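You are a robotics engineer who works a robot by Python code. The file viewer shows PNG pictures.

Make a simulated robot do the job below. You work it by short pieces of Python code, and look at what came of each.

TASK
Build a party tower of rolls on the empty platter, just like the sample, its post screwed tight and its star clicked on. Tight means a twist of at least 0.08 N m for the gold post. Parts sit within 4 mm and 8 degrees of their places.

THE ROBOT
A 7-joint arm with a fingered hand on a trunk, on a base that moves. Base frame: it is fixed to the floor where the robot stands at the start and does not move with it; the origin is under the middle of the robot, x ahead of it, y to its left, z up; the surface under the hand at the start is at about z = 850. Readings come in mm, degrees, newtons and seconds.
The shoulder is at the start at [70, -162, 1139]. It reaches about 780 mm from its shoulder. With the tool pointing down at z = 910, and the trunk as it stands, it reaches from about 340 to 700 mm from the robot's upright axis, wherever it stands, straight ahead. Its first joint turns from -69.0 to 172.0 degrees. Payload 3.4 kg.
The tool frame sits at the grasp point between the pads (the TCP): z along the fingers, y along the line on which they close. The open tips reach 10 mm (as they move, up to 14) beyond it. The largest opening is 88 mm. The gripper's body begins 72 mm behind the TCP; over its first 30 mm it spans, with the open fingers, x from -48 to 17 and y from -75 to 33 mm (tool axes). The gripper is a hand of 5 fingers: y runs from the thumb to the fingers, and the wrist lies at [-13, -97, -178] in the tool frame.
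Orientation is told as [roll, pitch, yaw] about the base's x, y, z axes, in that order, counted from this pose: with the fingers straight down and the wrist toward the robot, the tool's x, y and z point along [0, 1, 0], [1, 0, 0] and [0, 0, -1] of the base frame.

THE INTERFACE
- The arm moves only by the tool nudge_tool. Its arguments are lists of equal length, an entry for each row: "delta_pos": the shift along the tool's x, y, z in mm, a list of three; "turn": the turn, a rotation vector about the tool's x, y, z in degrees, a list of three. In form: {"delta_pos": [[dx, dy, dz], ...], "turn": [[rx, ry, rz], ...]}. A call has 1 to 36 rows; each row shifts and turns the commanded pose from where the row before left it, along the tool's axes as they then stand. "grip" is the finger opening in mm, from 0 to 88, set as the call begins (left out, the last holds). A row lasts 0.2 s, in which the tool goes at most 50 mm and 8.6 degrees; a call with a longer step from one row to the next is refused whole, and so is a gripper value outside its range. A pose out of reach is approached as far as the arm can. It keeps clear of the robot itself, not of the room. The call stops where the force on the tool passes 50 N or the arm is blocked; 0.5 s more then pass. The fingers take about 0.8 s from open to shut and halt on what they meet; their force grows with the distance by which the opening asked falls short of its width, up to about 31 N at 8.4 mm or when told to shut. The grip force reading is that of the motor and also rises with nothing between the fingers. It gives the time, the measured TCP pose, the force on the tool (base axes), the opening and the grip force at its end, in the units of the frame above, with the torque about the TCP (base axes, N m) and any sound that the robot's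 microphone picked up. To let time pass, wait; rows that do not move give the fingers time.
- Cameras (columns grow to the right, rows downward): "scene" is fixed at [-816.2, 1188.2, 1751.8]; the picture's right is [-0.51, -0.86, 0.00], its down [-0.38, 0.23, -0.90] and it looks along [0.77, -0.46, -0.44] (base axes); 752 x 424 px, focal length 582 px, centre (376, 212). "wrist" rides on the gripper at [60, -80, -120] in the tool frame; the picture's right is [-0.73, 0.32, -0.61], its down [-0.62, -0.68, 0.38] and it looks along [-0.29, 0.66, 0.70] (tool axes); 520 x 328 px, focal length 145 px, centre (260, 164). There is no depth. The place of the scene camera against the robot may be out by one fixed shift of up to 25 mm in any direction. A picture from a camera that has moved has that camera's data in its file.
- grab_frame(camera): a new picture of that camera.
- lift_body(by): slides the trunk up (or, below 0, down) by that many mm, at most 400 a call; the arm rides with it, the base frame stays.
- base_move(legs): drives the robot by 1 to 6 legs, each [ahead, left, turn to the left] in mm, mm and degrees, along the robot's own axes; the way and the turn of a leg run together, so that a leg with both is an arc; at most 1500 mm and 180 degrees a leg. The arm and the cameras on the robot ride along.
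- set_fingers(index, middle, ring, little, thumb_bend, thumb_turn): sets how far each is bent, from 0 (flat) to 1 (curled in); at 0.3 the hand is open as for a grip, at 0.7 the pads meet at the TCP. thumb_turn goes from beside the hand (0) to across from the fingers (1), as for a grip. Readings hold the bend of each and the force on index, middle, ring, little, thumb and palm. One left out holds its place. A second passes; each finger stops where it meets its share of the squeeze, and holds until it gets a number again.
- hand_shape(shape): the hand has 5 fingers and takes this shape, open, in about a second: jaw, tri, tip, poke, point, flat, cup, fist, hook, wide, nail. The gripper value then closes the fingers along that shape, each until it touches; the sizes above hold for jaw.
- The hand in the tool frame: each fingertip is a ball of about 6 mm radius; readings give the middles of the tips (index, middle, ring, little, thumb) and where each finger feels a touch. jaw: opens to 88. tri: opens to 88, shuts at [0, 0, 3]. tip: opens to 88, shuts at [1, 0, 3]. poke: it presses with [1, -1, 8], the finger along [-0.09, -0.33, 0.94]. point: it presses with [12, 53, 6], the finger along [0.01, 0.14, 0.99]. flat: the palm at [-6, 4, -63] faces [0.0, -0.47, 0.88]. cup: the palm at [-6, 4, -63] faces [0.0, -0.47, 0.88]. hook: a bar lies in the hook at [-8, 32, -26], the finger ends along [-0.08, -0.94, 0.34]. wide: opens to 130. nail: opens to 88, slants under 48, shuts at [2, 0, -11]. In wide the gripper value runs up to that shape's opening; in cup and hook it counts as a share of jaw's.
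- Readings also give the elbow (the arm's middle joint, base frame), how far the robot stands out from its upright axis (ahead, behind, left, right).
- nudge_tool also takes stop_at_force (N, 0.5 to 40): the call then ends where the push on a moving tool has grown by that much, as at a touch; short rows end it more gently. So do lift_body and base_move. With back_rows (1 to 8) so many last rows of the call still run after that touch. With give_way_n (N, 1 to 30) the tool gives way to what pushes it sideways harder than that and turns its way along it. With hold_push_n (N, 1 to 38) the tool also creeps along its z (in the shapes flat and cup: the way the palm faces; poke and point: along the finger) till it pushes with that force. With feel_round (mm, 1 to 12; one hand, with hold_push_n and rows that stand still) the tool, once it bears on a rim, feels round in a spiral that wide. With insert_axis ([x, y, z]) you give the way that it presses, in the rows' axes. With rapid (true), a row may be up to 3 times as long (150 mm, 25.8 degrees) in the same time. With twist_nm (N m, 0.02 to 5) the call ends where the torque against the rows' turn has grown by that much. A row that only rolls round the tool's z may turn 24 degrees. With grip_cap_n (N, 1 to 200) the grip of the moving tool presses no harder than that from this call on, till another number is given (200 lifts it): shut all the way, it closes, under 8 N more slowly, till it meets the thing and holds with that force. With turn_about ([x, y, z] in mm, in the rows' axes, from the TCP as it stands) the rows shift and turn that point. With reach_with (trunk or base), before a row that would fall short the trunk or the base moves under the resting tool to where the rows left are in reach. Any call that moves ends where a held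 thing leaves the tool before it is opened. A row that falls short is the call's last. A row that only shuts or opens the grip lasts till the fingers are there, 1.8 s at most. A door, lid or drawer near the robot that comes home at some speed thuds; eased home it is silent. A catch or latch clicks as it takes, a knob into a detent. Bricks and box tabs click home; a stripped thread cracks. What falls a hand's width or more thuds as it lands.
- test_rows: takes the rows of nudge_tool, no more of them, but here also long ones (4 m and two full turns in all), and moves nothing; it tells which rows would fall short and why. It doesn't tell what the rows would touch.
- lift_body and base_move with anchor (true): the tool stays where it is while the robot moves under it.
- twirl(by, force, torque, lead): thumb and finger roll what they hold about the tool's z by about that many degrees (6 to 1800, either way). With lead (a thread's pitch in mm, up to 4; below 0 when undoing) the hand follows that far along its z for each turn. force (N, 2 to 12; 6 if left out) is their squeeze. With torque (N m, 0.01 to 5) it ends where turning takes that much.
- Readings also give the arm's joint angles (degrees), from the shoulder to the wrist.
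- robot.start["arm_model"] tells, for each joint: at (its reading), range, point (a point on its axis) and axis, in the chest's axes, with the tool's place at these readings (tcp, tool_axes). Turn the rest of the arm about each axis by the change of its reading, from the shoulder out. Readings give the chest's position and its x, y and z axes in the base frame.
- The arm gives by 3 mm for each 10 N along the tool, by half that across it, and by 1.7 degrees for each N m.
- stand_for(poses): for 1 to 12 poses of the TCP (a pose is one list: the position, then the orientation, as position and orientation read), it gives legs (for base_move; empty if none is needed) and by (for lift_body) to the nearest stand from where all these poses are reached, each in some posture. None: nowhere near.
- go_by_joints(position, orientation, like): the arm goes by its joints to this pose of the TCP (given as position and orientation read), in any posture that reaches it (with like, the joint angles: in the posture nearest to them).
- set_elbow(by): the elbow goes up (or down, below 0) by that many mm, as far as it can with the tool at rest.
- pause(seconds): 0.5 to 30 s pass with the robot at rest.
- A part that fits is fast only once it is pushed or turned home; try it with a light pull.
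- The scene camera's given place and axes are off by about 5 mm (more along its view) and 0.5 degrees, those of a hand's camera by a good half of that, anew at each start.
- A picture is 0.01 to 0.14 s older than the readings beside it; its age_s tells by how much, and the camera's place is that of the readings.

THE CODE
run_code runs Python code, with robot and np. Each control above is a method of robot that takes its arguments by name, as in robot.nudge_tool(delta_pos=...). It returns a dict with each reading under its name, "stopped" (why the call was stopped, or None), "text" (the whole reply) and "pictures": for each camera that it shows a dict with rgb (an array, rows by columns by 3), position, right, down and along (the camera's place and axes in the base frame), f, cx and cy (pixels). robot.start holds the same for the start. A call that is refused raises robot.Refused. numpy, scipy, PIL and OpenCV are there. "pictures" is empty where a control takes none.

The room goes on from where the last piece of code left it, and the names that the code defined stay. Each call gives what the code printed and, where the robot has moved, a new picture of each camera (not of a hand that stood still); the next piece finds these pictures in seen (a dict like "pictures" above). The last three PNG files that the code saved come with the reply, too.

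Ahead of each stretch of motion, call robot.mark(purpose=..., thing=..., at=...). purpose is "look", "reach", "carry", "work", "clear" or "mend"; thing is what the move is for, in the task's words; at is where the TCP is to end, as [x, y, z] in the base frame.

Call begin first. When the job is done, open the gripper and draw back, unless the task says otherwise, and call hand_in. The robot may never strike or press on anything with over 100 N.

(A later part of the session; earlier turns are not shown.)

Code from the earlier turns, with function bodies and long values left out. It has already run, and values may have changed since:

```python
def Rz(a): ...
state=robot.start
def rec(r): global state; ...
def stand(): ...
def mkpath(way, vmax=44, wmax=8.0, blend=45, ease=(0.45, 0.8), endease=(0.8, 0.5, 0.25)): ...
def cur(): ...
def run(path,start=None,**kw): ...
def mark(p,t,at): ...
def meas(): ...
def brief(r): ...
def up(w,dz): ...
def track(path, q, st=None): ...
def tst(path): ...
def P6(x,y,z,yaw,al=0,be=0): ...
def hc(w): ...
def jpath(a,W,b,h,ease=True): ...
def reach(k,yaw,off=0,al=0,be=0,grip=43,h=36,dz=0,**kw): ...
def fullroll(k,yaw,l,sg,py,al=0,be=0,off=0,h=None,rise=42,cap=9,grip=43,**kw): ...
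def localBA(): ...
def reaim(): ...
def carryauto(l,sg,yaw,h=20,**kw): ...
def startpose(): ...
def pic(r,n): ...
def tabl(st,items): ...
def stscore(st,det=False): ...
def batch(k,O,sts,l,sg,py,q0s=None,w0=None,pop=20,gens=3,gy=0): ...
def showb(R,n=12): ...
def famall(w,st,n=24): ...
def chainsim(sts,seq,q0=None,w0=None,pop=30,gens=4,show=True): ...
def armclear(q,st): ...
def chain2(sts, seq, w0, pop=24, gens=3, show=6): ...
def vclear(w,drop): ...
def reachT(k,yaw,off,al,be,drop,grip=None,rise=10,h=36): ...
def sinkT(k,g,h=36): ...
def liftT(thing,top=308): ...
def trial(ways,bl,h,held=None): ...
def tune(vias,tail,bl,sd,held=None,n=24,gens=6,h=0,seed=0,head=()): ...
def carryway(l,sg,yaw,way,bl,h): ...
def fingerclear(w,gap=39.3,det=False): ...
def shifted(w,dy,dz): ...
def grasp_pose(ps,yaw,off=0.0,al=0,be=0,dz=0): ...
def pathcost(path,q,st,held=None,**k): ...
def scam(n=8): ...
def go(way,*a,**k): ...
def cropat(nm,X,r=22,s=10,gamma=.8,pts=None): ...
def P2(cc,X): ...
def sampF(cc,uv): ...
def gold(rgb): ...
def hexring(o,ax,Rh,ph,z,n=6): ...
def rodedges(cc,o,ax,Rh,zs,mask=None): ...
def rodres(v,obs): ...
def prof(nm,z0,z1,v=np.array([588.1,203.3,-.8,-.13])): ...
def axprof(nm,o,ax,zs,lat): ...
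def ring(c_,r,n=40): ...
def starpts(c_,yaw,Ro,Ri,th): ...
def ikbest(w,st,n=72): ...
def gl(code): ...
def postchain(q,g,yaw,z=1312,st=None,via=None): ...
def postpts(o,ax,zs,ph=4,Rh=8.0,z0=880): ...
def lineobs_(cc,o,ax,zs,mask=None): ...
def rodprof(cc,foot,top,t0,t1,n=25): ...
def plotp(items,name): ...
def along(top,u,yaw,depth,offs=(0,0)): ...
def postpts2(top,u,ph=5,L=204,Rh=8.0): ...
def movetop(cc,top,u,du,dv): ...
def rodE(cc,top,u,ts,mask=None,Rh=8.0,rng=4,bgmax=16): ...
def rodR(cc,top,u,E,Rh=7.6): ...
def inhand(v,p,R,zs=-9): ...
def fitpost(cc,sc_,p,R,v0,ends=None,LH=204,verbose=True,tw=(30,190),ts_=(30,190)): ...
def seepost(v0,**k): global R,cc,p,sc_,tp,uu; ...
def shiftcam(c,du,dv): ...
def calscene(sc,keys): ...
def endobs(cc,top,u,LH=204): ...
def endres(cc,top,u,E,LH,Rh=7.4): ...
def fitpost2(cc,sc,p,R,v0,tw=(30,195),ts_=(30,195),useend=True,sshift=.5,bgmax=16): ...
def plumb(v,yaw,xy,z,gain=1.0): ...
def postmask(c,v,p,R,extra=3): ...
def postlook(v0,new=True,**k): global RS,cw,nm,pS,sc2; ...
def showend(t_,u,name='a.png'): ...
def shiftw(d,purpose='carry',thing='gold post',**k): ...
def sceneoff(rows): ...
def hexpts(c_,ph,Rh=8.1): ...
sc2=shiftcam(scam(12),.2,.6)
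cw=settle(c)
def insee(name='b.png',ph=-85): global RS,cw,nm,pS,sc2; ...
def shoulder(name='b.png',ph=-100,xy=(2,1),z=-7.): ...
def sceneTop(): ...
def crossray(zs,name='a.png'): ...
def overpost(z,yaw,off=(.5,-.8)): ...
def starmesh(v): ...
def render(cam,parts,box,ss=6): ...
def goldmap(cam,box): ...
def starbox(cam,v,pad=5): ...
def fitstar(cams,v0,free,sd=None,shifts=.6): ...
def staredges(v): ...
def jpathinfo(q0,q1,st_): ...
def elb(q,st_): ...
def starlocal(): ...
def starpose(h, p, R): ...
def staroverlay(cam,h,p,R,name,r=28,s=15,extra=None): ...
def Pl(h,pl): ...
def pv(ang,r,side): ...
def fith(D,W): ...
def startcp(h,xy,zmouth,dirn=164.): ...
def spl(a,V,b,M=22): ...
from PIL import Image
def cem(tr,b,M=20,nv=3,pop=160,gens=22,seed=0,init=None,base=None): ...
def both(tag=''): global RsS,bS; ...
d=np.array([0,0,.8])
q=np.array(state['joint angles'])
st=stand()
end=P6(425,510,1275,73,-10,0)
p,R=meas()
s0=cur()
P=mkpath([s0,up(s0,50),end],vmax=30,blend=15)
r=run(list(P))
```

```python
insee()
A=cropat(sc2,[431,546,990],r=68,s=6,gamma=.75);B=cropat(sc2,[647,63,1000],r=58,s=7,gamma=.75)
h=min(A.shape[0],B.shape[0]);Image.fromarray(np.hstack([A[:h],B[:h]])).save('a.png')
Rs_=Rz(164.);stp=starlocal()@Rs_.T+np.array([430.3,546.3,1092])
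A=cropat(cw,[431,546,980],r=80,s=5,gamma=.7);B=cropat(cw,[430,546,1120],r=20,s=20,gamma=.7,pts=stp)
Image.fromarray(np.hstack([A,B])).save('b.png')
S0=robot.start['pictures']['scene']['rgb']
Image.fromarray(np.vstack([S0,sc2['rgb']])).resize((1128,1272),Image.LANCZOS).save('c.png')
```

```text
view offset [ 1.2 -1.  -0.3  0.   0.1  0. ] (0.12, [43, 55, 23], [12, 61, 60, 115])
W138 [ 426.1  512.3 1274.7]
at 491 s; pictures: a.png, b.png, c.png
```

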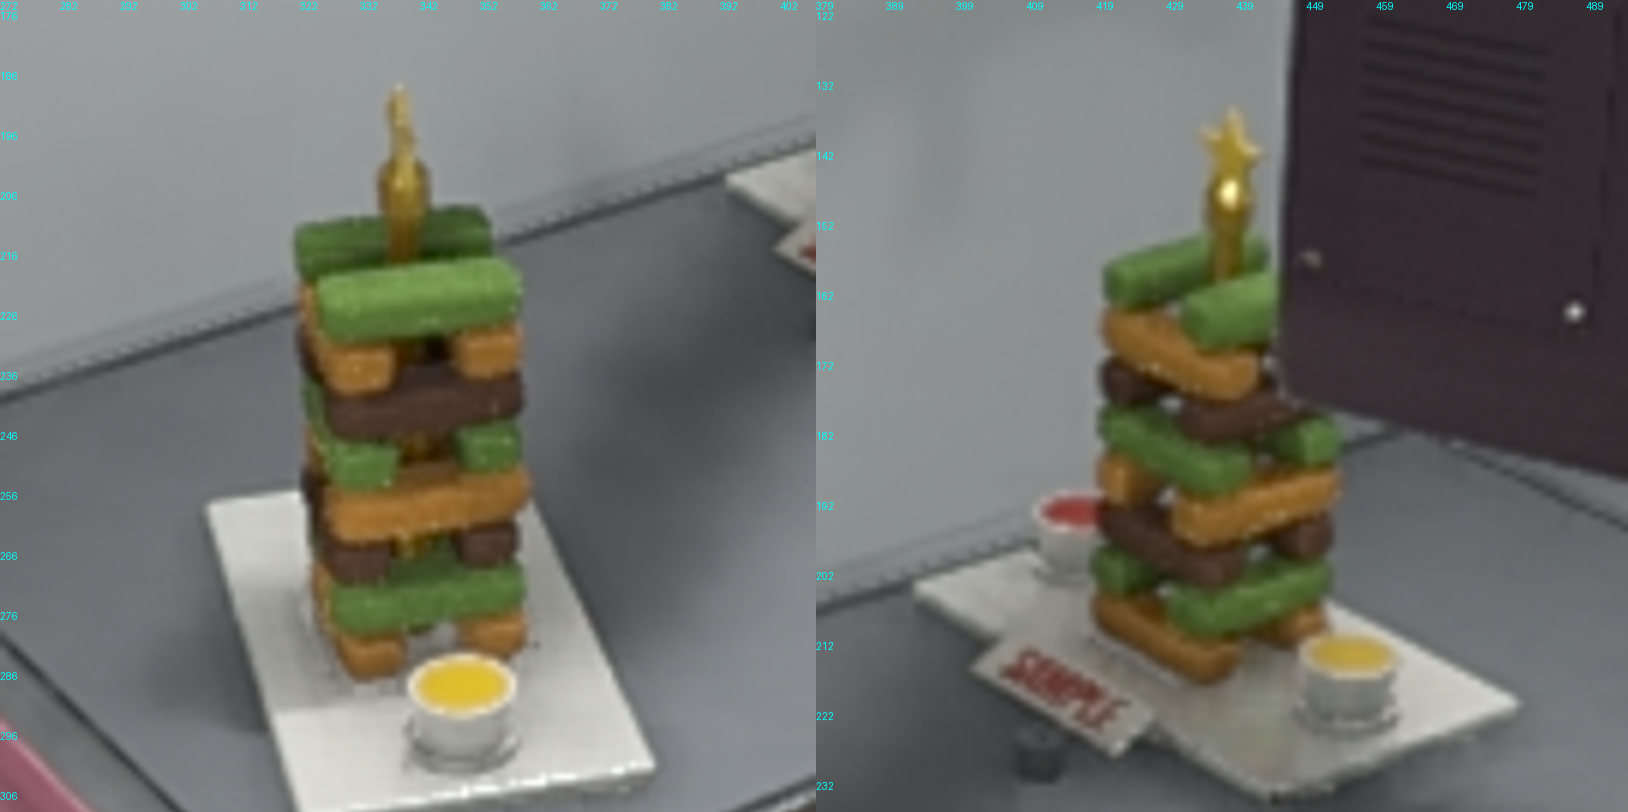

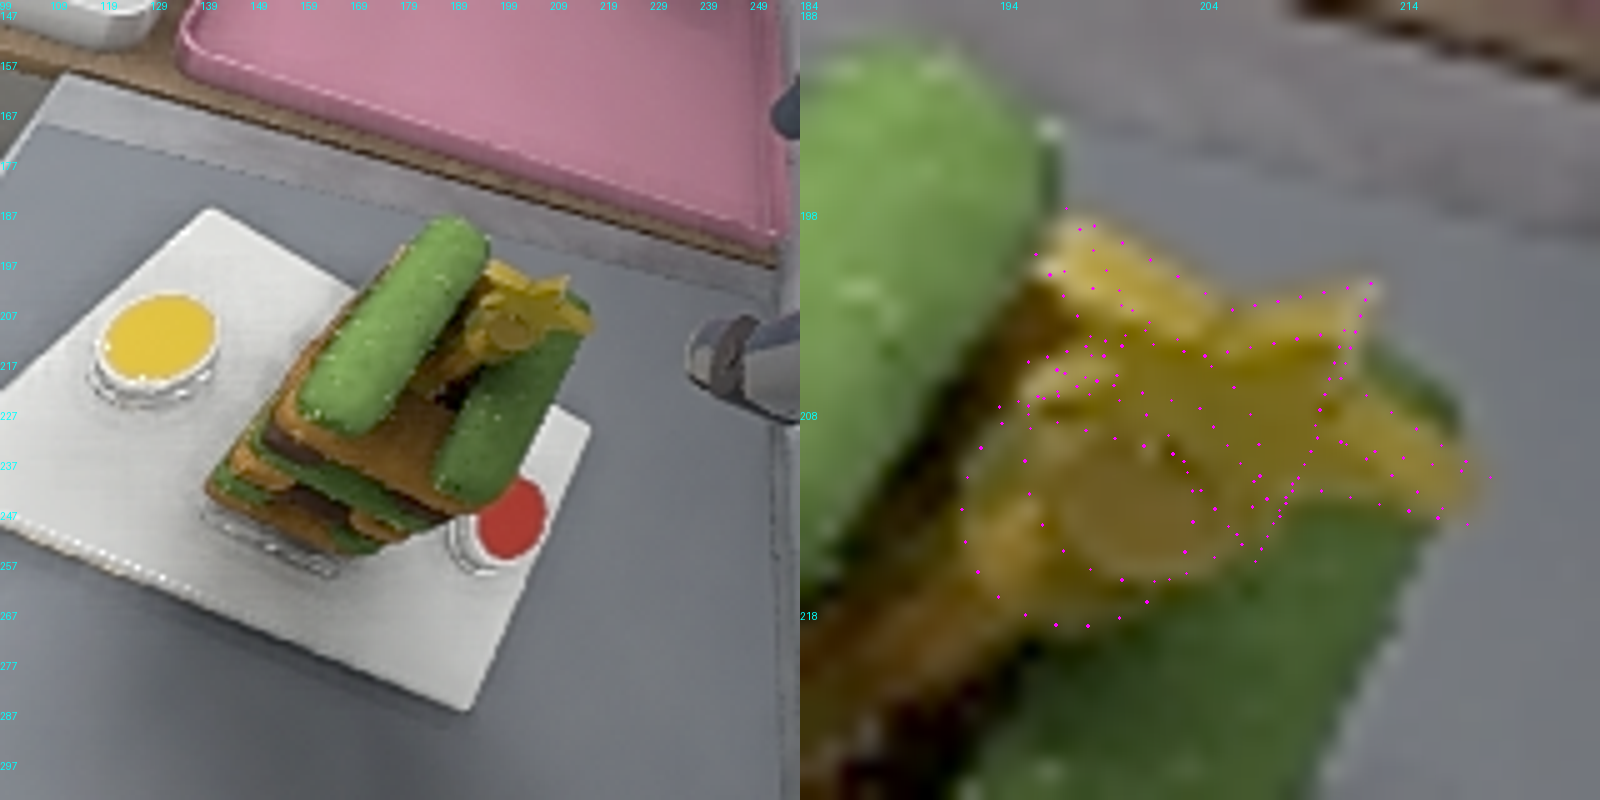

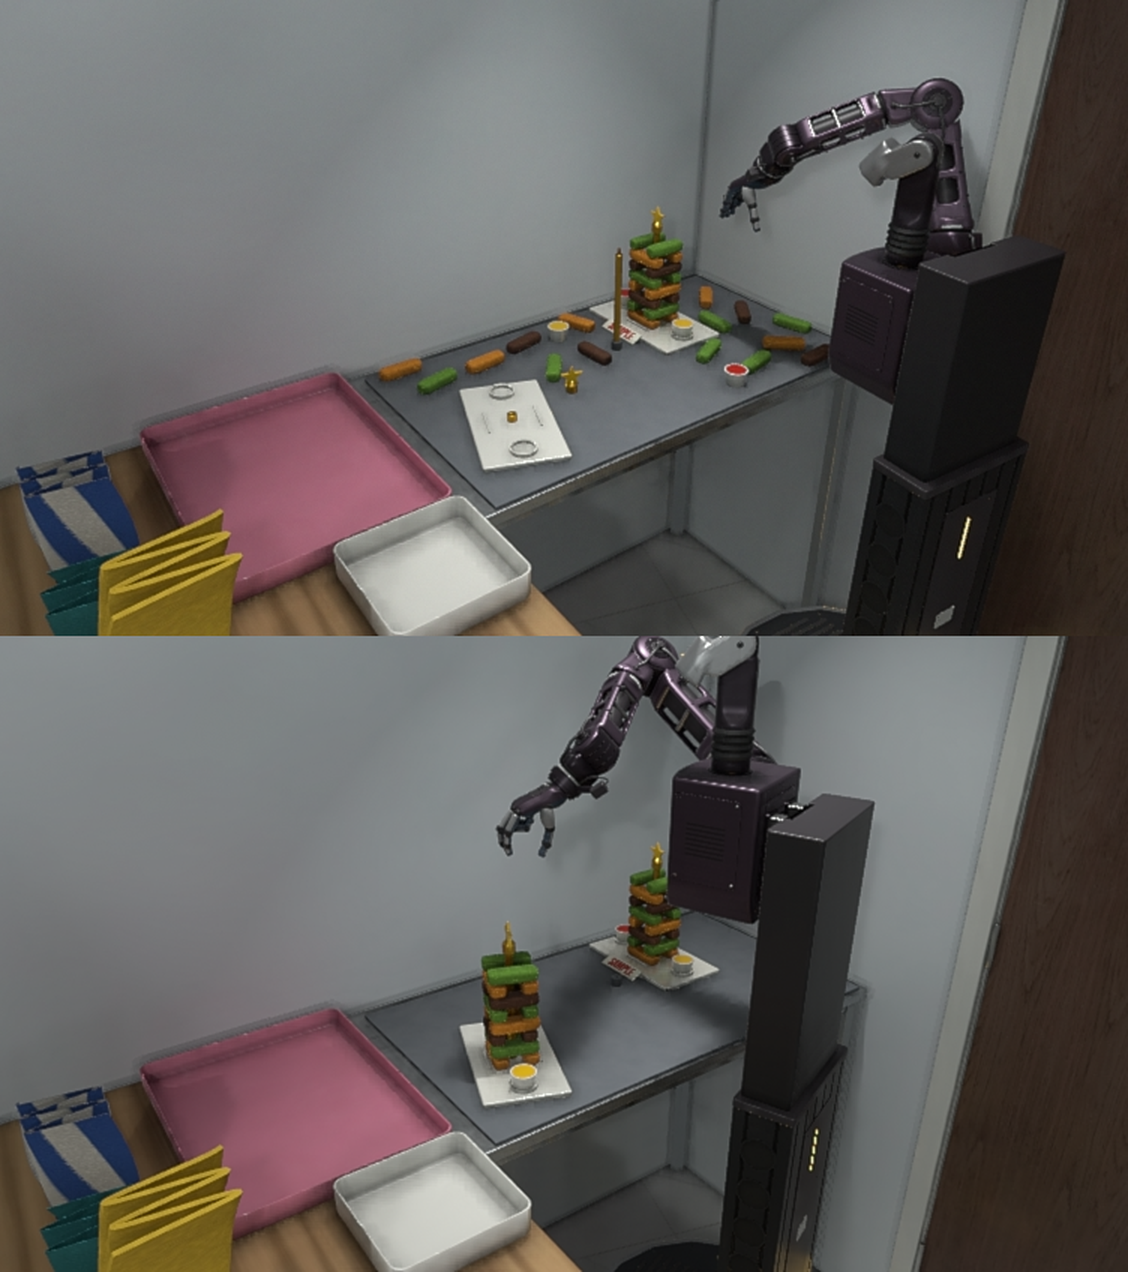

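Request:
hand_in()

```text
Handed in.
```

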